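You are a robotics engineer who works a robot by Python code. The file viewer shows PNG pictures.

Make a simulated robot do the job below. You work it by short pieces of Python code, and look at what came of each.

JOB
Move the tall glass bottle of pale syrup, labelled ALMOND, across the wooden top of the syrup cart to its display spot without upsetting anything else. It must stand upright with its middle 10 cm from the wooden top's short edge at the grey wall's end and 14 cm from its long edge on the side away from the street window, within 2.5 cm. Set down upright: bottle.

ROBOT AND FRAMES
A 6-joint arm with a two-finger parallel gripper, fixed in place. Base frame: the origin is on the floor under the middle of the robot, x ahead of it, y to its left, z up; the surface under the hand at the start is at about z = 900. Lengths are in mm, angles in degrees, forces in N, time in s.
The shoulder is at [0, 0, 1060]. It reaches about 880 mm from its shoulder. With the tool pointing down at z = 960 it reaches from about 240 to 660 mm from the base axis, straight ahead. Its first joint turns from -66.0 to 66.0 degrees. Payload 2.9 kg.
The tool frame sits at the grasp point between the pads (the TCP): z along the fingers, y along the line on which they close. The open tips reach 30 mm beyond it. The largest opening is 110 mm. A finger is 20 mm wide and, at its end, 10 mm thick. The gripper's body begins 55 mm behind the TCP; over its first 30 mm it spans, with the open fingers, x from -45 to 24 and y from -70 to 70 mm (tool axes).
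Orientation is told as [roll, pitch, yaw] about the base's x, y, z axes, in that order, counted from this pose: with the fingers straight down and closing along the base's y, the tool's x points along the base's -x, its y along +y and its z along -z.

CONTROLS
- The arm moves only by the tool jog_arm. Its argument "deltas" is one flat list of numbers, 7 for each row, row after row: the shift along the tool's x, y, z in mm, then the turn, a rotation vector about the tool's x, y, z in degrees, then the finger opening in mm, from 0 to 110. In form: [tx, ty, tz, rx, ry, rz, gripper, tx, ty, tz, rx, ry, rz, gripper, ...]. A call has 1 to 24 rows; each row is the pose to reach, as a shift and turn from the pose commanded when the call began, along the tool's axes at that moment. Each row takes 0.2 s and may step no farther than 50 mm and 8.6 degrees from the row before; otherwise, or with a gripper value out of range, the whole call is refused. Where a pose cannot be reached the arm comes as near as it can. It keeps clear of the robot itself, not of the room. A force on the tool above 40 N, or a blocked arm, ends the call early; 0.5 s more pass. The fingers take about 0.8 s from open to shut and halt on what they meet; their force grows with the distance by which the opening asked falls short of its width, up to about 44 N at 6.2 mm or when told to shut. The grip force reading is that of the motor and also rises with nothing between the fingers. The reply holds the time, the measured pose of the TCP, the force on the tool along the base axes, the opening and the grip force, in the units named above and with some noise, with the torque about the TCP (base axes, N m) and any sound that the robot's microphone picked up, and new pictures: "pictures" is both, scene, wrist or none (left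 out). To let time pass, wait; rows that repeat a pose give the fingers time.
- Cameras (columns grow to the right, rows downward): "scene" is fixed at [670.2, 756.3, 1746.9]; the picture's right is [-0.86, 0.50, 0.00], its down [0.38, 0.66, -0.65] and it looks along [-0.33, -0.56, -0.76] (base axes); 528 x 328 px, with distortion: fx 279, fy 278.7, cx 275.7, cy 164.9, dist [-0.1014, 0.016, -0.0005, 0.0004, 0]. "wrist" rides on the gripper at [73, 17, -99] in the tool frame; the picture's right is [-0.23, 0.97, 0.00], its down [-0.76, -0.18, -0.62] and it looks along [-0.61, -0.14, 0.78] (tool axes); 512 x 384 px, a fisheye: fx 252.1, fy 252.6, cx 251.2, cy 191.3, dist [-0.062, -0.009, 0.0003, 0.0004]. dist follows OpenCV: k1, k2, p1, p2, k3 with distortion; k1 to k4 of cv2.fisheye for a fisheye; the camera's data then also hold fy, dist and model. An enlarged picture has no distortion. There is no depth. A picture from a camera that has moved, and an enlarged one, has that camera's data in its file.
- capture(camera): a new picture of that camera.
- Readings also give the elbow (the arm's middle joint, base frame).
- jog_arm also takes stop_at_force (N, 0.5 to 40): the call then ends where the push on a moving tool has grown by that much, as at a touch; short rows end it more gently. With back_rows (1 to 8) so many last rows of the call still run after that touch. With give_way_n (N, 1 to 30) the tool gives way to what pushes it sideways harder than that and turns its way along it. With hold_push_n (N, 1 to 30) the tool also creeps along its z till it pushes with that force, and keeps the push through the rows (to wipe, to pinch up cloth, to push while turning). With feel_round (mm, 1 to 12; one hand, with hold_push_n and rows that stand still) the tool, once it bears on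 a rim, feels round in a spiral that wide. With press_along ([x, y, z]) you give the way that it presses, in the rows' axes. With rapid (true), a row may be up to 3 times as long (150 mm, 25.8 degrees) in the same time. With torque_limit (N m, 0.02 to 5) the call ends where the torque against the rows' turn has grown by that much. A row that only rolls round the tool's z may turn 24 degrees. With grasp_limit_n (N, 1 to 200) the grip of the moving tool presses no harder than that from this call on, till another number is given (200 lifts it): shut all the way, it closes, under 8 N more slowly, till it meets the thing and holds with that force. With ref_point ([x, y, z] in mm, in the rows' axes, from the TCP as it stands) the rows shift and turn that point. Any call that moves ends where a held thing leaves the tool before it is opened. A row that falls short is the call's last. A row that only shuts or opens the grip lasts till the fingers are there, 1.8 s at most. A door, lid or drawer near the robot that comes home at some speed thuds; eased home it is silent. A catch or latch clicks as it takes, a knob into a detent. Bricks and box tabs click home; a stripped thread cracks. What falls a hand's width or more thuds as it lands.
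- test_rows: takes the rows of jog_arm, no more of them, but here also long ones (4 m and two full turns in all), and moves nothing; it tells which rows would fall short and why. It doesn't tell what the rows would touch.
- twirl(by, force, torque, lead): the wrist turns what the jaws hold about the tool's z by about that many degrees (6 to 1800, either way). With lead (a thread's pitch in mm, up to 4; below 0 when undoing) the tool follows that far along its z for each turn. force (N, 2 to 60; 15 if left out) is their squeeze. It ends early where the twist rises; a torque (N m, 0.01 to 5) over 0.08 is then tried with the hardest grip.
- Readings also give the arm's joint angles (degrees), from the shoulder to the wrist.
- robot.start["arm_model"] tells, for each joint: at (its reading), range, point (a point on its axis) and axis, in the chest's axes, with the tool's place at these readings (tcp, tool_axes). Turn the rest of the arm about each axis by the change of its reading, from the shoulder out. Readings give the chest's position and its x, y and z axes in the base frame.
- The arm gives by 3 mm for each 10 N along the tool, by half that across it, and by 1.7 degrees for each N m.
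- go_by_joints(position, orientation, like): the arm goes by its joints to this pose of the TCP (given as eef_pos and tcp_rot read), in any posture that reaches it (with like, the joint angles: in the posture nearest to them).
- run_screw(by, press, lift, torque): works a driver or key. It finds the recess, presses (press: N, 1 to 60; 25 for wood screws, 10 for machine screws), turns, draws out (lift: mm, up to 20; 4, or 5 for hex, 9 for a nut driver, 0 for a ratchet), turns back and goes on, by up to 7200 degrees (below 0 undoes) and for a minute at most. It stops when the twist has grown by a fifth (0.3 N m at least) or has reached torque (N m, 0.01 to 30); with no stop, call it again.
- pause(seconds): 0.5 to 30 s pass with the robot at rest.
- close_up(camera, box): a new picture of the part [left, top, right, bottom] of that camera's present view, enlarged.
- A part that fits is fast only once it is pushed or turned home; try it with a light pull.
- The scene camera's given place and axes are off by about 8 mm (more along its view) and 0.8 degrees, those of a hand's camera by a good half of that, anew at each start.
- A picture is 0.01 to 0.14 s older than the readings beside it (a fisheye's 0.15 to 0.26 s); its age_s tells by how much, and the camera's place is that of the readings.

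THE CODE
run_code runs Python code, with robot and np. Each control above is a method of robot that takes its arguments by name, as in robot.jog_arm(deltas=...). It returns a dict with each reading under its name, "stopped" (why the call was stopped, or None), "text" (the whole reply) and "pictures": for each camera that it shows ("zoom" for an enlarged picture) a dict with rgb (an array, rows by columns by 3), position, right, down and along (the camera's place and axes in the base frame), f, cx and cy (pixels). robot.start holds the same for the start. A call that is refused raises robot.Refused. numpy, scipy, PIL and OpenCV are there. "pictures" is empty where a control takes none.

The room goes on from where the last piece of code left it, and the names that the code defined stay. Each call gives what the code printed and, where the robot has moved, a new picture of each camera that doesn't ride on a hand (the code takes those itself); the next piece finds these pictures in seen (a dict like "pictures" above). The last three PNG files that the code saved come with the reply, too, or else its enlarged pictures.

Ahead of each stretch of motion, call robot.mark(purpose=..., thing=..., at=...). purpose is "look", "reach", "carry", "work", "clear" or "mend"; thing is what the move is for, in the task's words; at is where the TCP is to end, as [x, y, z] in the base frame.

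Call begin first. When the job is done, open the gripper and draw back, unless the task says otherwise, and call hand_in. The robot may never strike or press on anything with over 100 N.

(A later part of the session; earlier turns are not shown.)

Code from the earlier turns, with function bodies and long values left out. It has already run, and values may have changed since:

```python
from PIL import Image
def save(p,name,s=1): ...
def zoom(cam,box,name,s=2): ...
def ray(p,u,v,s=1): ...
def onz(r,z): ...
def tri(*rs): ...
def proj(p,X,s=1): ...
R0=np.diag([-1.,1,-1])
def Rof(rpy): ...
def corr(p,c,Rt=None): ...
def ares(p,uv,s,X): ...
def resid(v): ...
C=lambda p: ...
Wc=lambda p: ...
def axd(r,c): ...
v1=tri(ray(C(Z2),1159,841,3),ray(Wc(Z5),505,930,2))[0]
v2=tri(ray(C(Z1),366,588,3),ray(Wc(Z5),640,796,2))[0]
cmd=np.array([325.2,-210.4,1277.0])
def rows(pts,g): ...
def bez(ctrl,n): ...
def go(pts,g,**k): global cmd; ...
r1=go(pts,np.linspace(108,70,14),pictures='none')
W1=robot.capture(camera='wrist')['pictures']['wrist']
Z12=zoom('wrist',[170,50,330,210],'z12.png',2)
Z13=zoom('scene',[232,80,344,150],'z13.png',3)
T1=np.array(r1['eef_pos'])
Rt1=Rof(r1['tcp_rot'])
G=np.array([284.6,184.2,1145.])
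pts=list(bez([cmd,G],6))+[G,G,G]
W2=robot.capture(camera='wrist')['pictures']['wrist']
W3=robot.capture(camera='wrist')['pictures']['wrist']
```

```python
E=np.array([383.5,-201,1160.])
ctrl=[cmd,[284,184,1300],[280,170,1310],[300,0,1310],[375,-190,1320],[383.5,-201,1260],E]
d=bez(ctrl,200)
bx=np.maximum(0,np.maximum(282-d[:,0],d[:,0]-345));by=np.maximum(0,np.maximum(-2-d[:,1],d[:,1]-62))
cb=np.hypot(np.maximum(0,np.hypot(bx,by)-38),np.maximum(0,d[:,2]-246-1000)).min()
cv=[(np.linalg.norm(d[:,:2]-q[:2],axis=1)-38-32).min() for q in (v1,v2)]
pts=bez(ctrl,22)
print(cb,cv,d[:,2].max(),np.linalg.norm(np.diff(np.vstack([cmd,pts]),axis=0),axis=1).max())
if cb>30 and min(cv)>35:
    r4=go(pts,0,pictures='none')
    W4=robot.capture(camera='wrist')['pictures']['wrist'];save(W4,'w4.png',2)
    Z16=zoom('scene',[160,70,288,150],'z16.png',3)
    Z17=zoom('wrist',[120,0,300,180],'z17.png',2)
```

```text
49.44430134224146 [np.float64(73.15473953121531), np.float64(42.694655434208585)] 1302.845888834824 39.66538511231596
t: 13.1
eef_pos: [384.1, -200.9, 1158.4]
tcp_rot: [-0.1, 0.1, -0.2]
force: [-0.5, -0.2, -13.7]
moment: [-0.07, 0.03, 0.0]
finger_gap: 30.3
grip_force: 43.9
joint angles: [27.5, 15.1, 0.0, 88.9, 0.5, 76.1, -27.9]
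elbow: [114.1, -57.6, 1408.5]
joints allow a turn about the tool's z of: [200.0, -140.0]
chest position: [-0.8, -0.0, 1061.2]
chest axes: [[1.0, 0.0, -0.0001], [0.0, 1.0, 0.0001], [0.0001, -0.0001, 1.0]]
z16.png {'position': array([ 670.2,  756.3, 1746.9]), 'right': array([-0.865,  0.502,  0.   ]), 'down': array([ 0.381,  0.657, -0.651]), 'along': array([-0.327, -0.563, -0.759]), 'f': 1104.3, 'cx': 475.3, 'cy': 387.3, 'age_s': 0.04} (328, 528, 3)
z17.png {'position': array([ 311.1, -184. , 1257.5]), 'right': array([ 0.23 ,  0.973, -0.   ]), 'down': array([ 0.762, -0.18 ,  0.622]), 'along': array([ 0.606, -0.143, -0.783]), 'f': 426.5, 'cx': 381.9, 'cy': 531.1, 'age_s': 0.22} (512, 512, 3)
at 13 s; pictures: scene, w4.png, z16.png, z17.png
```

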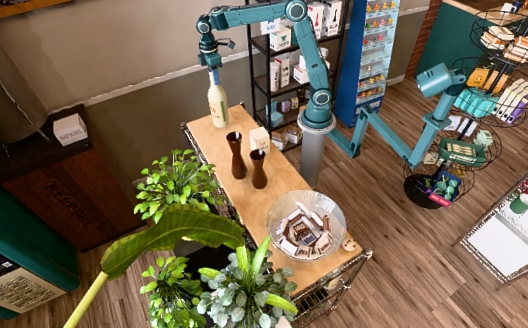

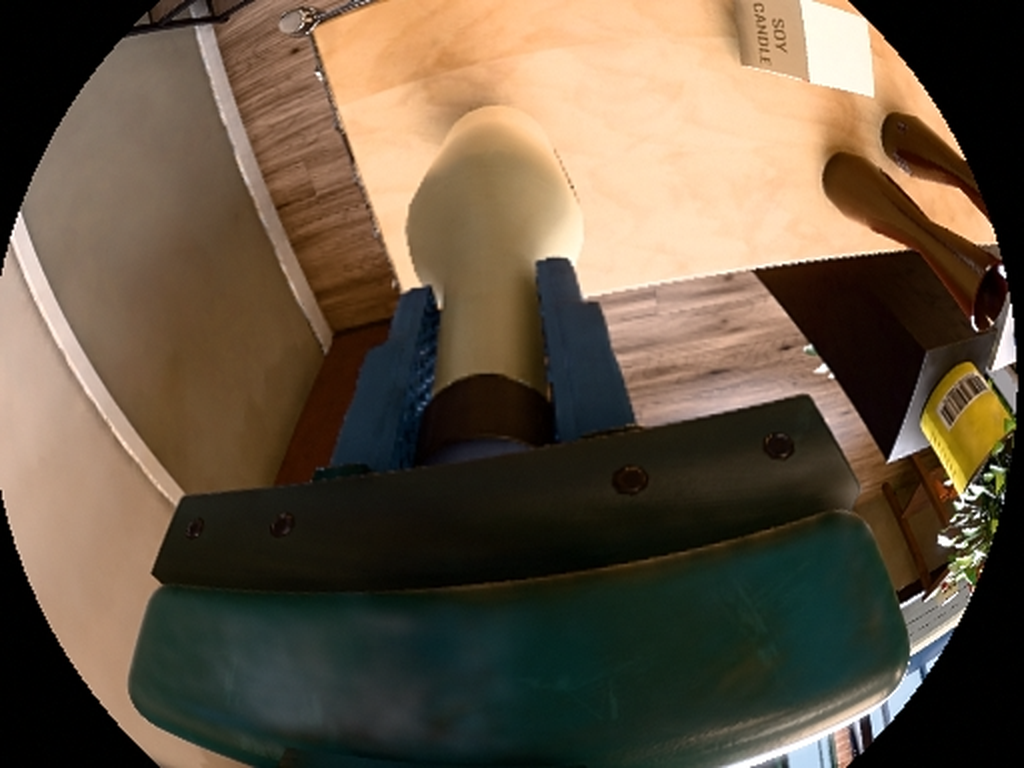

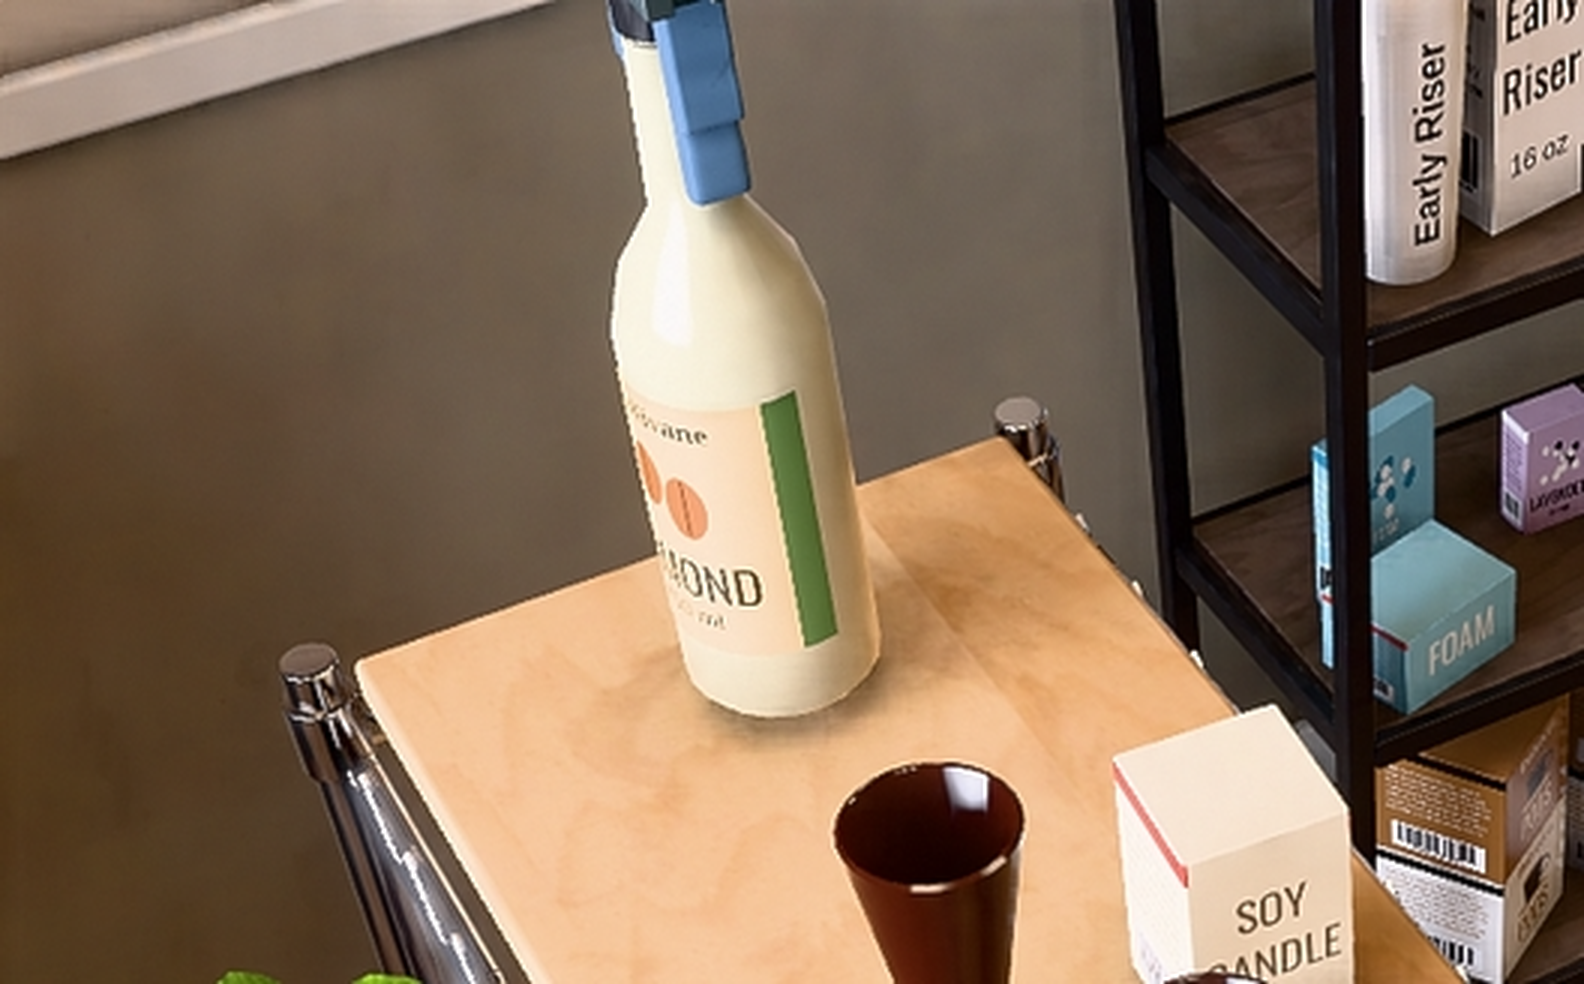

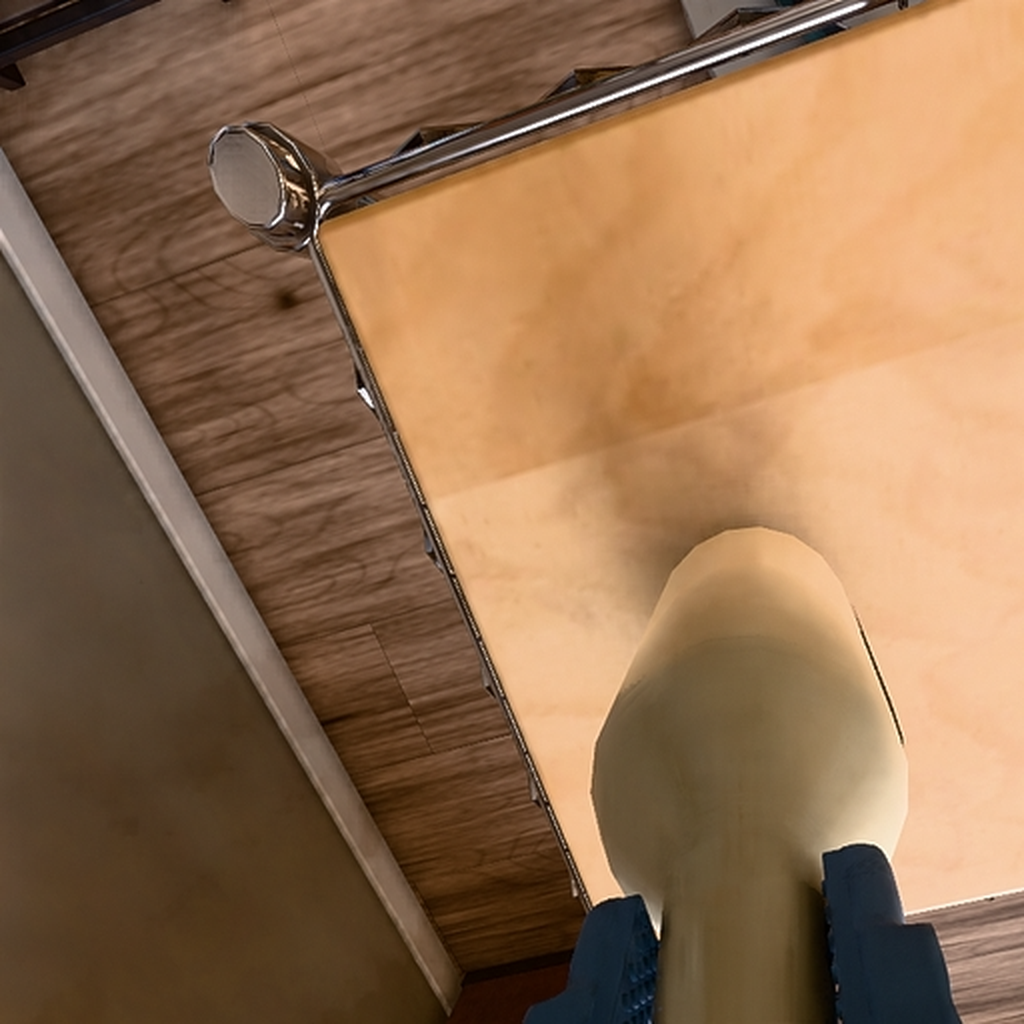

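```python
ed=[onz(ray(Wc(Z17),*uv,2),900) for uv in [(317,223),(592,905),(935,0)]];print(ed)
tx=(ed[0][0]+ed[2][0])/2+140; ty=(ed[0][1]+ed[1][1])/2+100;print(tx,ty)
if np.hypot(tx-384.1,ty+200.9)<6:
    r5=go([[383.5,-201,z] for z in (1155,1151,1148,1146,1144.5,1143.5)],0,stop_at_force=12,pictures='none')
```

```text
[array([ 245.411, -301.106,  900.   ]), array([ 481.532, -302.395,  900.   ]), array([ 245.393, -114.81 ,  900.   ])]
385.4018560989638 -201.75067993868709
t: 14.5
eef_pos: [383.9, -200.2, 1144.7]
tcp_rot: [0.0, 0.1, -0.1]
force: [0.4, -0.4, -9.9]
moment: [0.05, 0.04, 0.02]
finger_gap: 30.3
grip_force: 44.4
joint angles: [27.6, 15.4, 0.0, 91.1, 0.2, 73.5, -27.6]
elbow: [112.7, -57.5, 1405.3]
joints allow a turn about the tool's z of: [200.0, -140.0]
chest position: [-0.8, -0.0, 1061.2]
chest axes: [[1.0, 0.0, -0.0001], [0.0, 1.0, 0.0001], [0.0001, -0.0001, 1.0]]
at 15 s; pictures: scene
```

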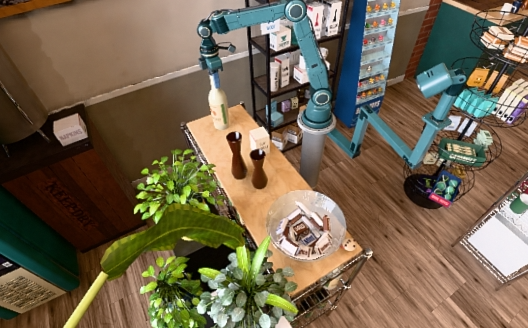

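```python
r6=go([[383.5,-201,1142],[383.5,-201,1140.5]],0,pictures='none')
if r6['force'][2]>-4:
    robot.mark(purpose='clear',thing='ALMOND syrup bottle',at=[360,-201,1290])
    up=bez([cmd,[383.5,-201,1230],[383.5,-201,1260],[360,-201,1290]],8)
    r7=go([cmd.copy()]+list(up),[70]+list(np.linspace(76,110,8)),pictures='none')
    W5=robot.capture(camera='wrist')['pictures']['wrist'];save(W5,'w5.png',2)
    Z18=zoom('scene',[140,55,310,195],'z18.png',3)
    Z19=zoom('wrist',[140,0,310,170],'z19.png',2)
```

```text
t: 15.1
eef_pos: [383.7, -200.2, 1144.7]
tcp_rot: [0.0, 0.0, -0.1]
force: [-1.7, -0.6, -2.5]
moment: [0.09, 0.02, -0.01]
finger_gap: 30.3
grip_force: 44.2
joint angles: [27.6, 15.4, 0.0, 91.1, 0.1, 73.5, -27.6]
elbow: [112.7, -57.5, 1405.3]
joints allow a turn about the tool's z of: [200.0, -140.0]
chest position: [-0.9, 0.1, 1061.2]
chest axes: [[1.0, 0.0, 0.0], [0.0, 1.0, 0.0], [0.0, 0.0, 1.0]]
t: 18.8
eef_pos: [360.1, -201.8, 1288.6]
tcp_rot: [0.0, -0.2, -0.1]
force: [-0.1, 0.2, -0.1]
moment: [0.0, -0.02, -0.01]
finger_gap: 109.9
grip_force: 0.0
joint angles: [29.2, 12.4, 0.0, 68.5, 0.0, 98.9, -29.2]
elbow: [94.9, -49.7, 1411.7]
joints allow a turn about the tool's z of: [200.0, -140.0]
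chest position: [-0.9, 0.1, 1061.2]
chest axes: [[1.0, 0.0, 0.0], [0.0, 1.0, 0.0], [0.0, 0.0, 1.0]]
z18.png {'position': array([ 670.2,  756.3, 1746.9]), 'right': array([-0.865,  0.502,  0.   ]), 'down': array([ 0.381,  0.657, -0.651]), 'along': array([-0.327, -0.563, -0.759]), 'f': 629.3, 'cx': 384.1, 'cy': 258.4, 'age_s': 0.036} (328, 528, 3)
z19.png {'position': array([ 286.7, -184.1, 1388.8]), 'right': array([ 0.229,  0.974, -0.002]), 'down': array([ 0.759, -0.177,  0.626]), 'along': array([ 0.609, -0.144, -0.78 ]), 'f': 473.7, 'cx': 340.2, 'cy': 551.9, 'age_s': 0.217} (512, 512, 3)
at 19 s; pictures: scene, w5.png, z18.png, z19.png
```

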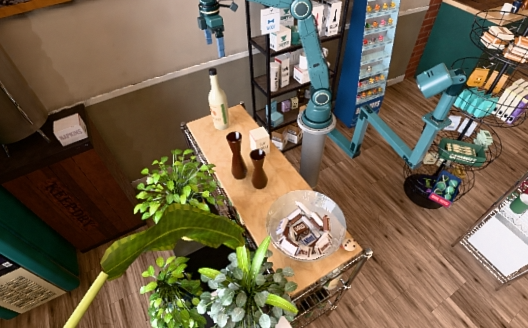

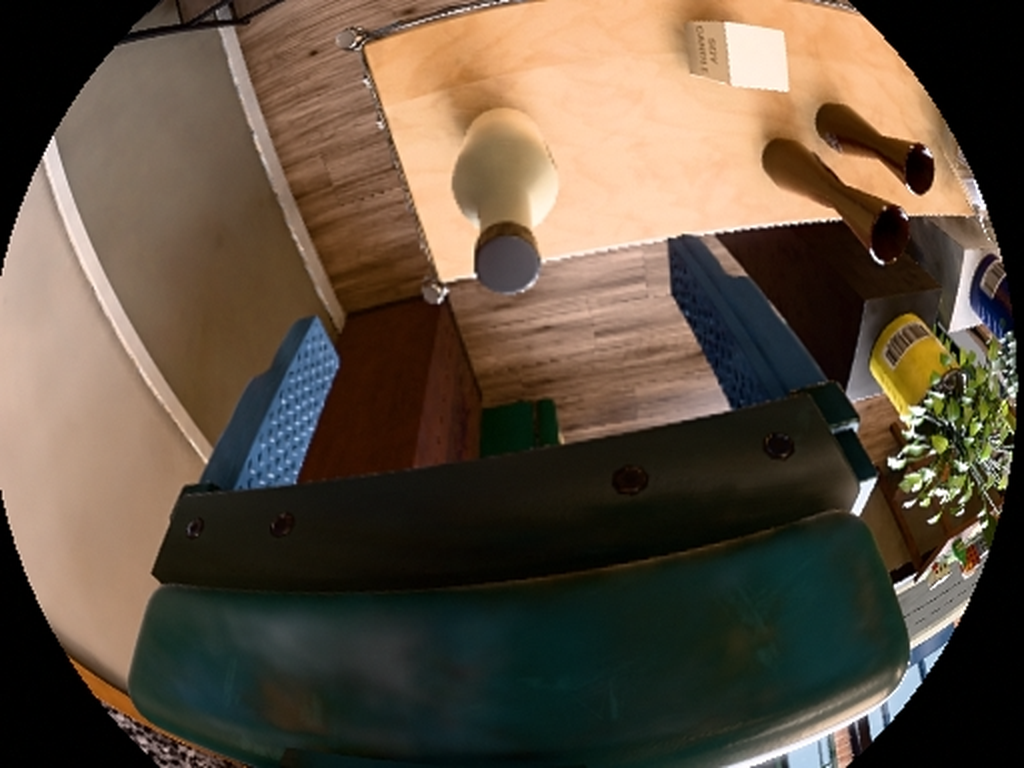

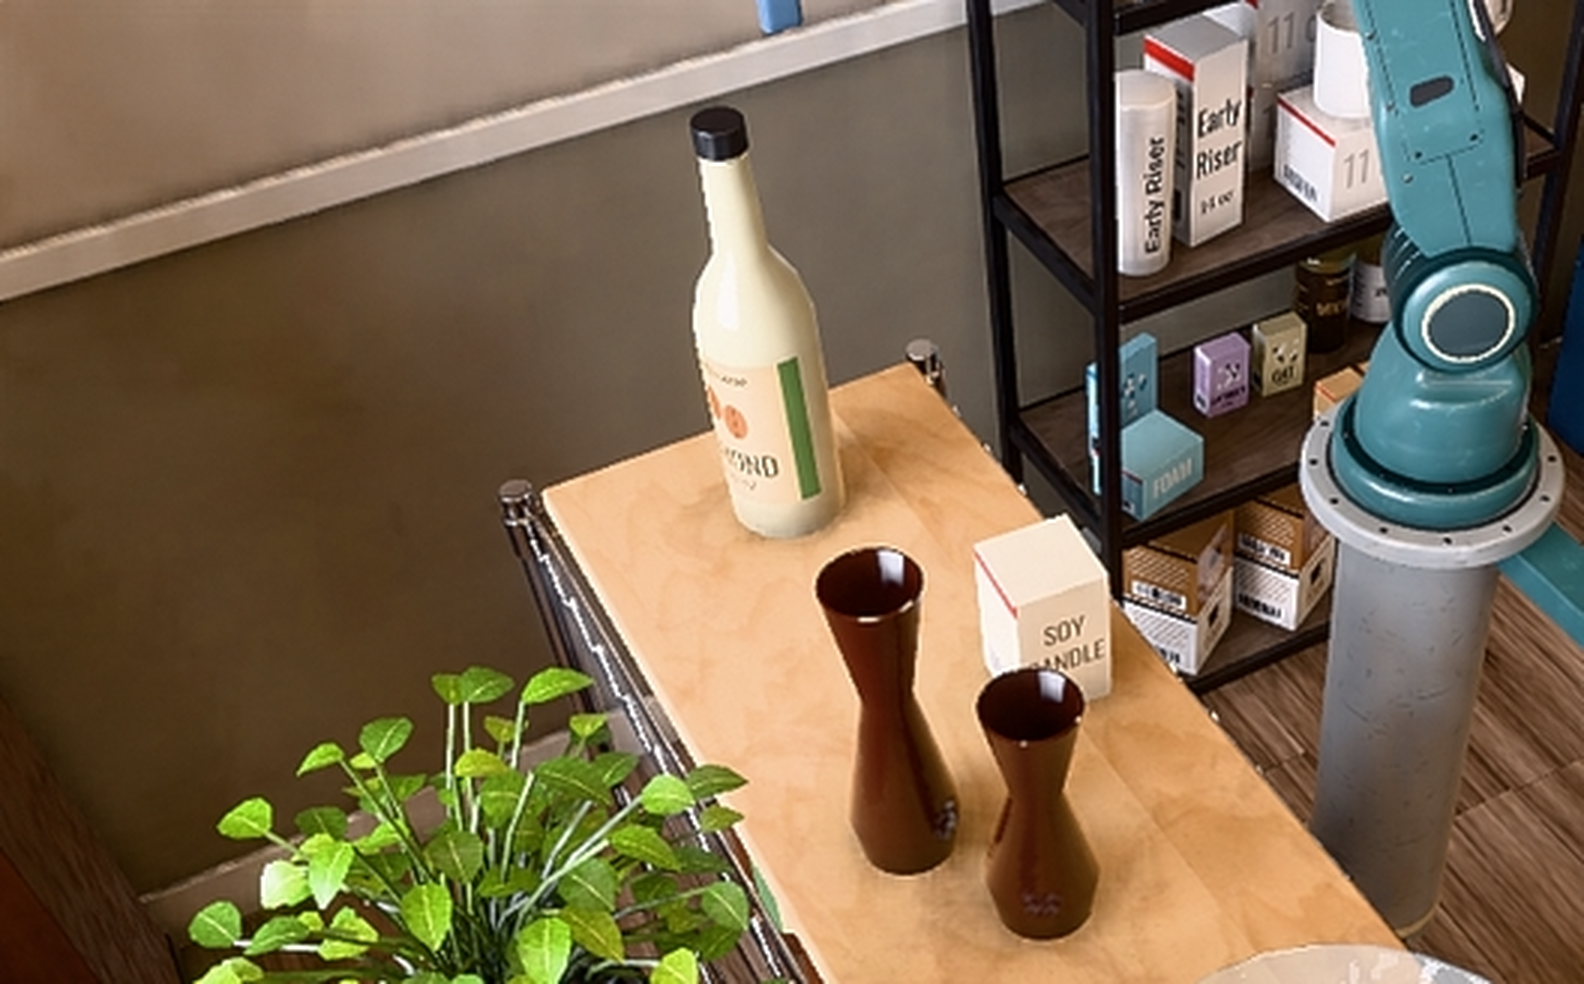

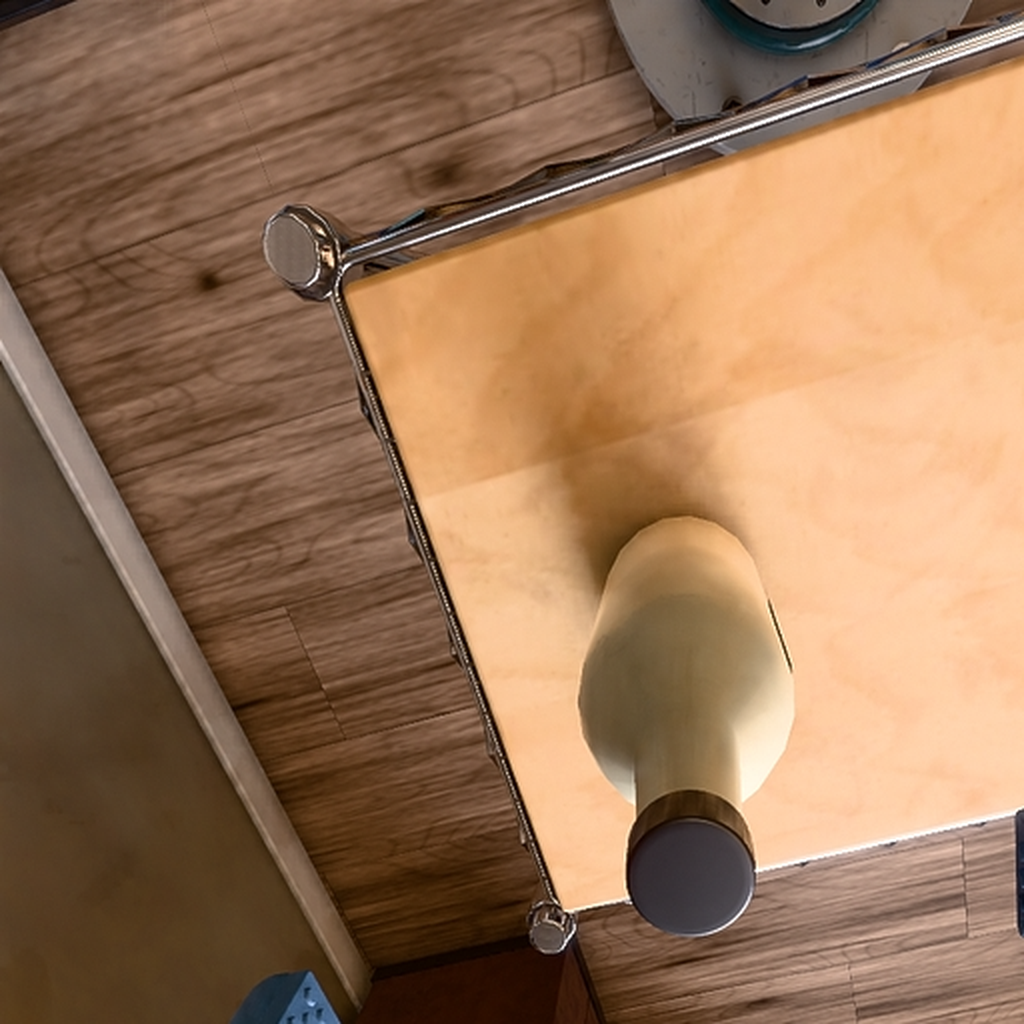

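```python
cap,e=tri(ray(Wc(Z19),691,877,2),ray(C(Z18),717,121,3));print(cap,e)
A,B,L=[onz(ray(Wc(Z19),*uv,2),900)[:2] for uv in [(344,285),(566,912),(1023,60)]]
dl=lambda P,Q:abs((Q-P)[0]*(cap[1]-P[1])-(Q-P)[1]*(cap[0]-P[0]))/np.linalg.norm(Q-P)
print('short edge',dl(A,B),'long edge',dl(A,L))
```

```text
[ 384.97  -200.88  1183.624] [0.3, 0.3]
short edge 101.51562346565987 long edge 142.69745854428996
at 19 s; pictures: none, as the robot has not moved
```

Request:
hand_in()

```text
Handed in.
```

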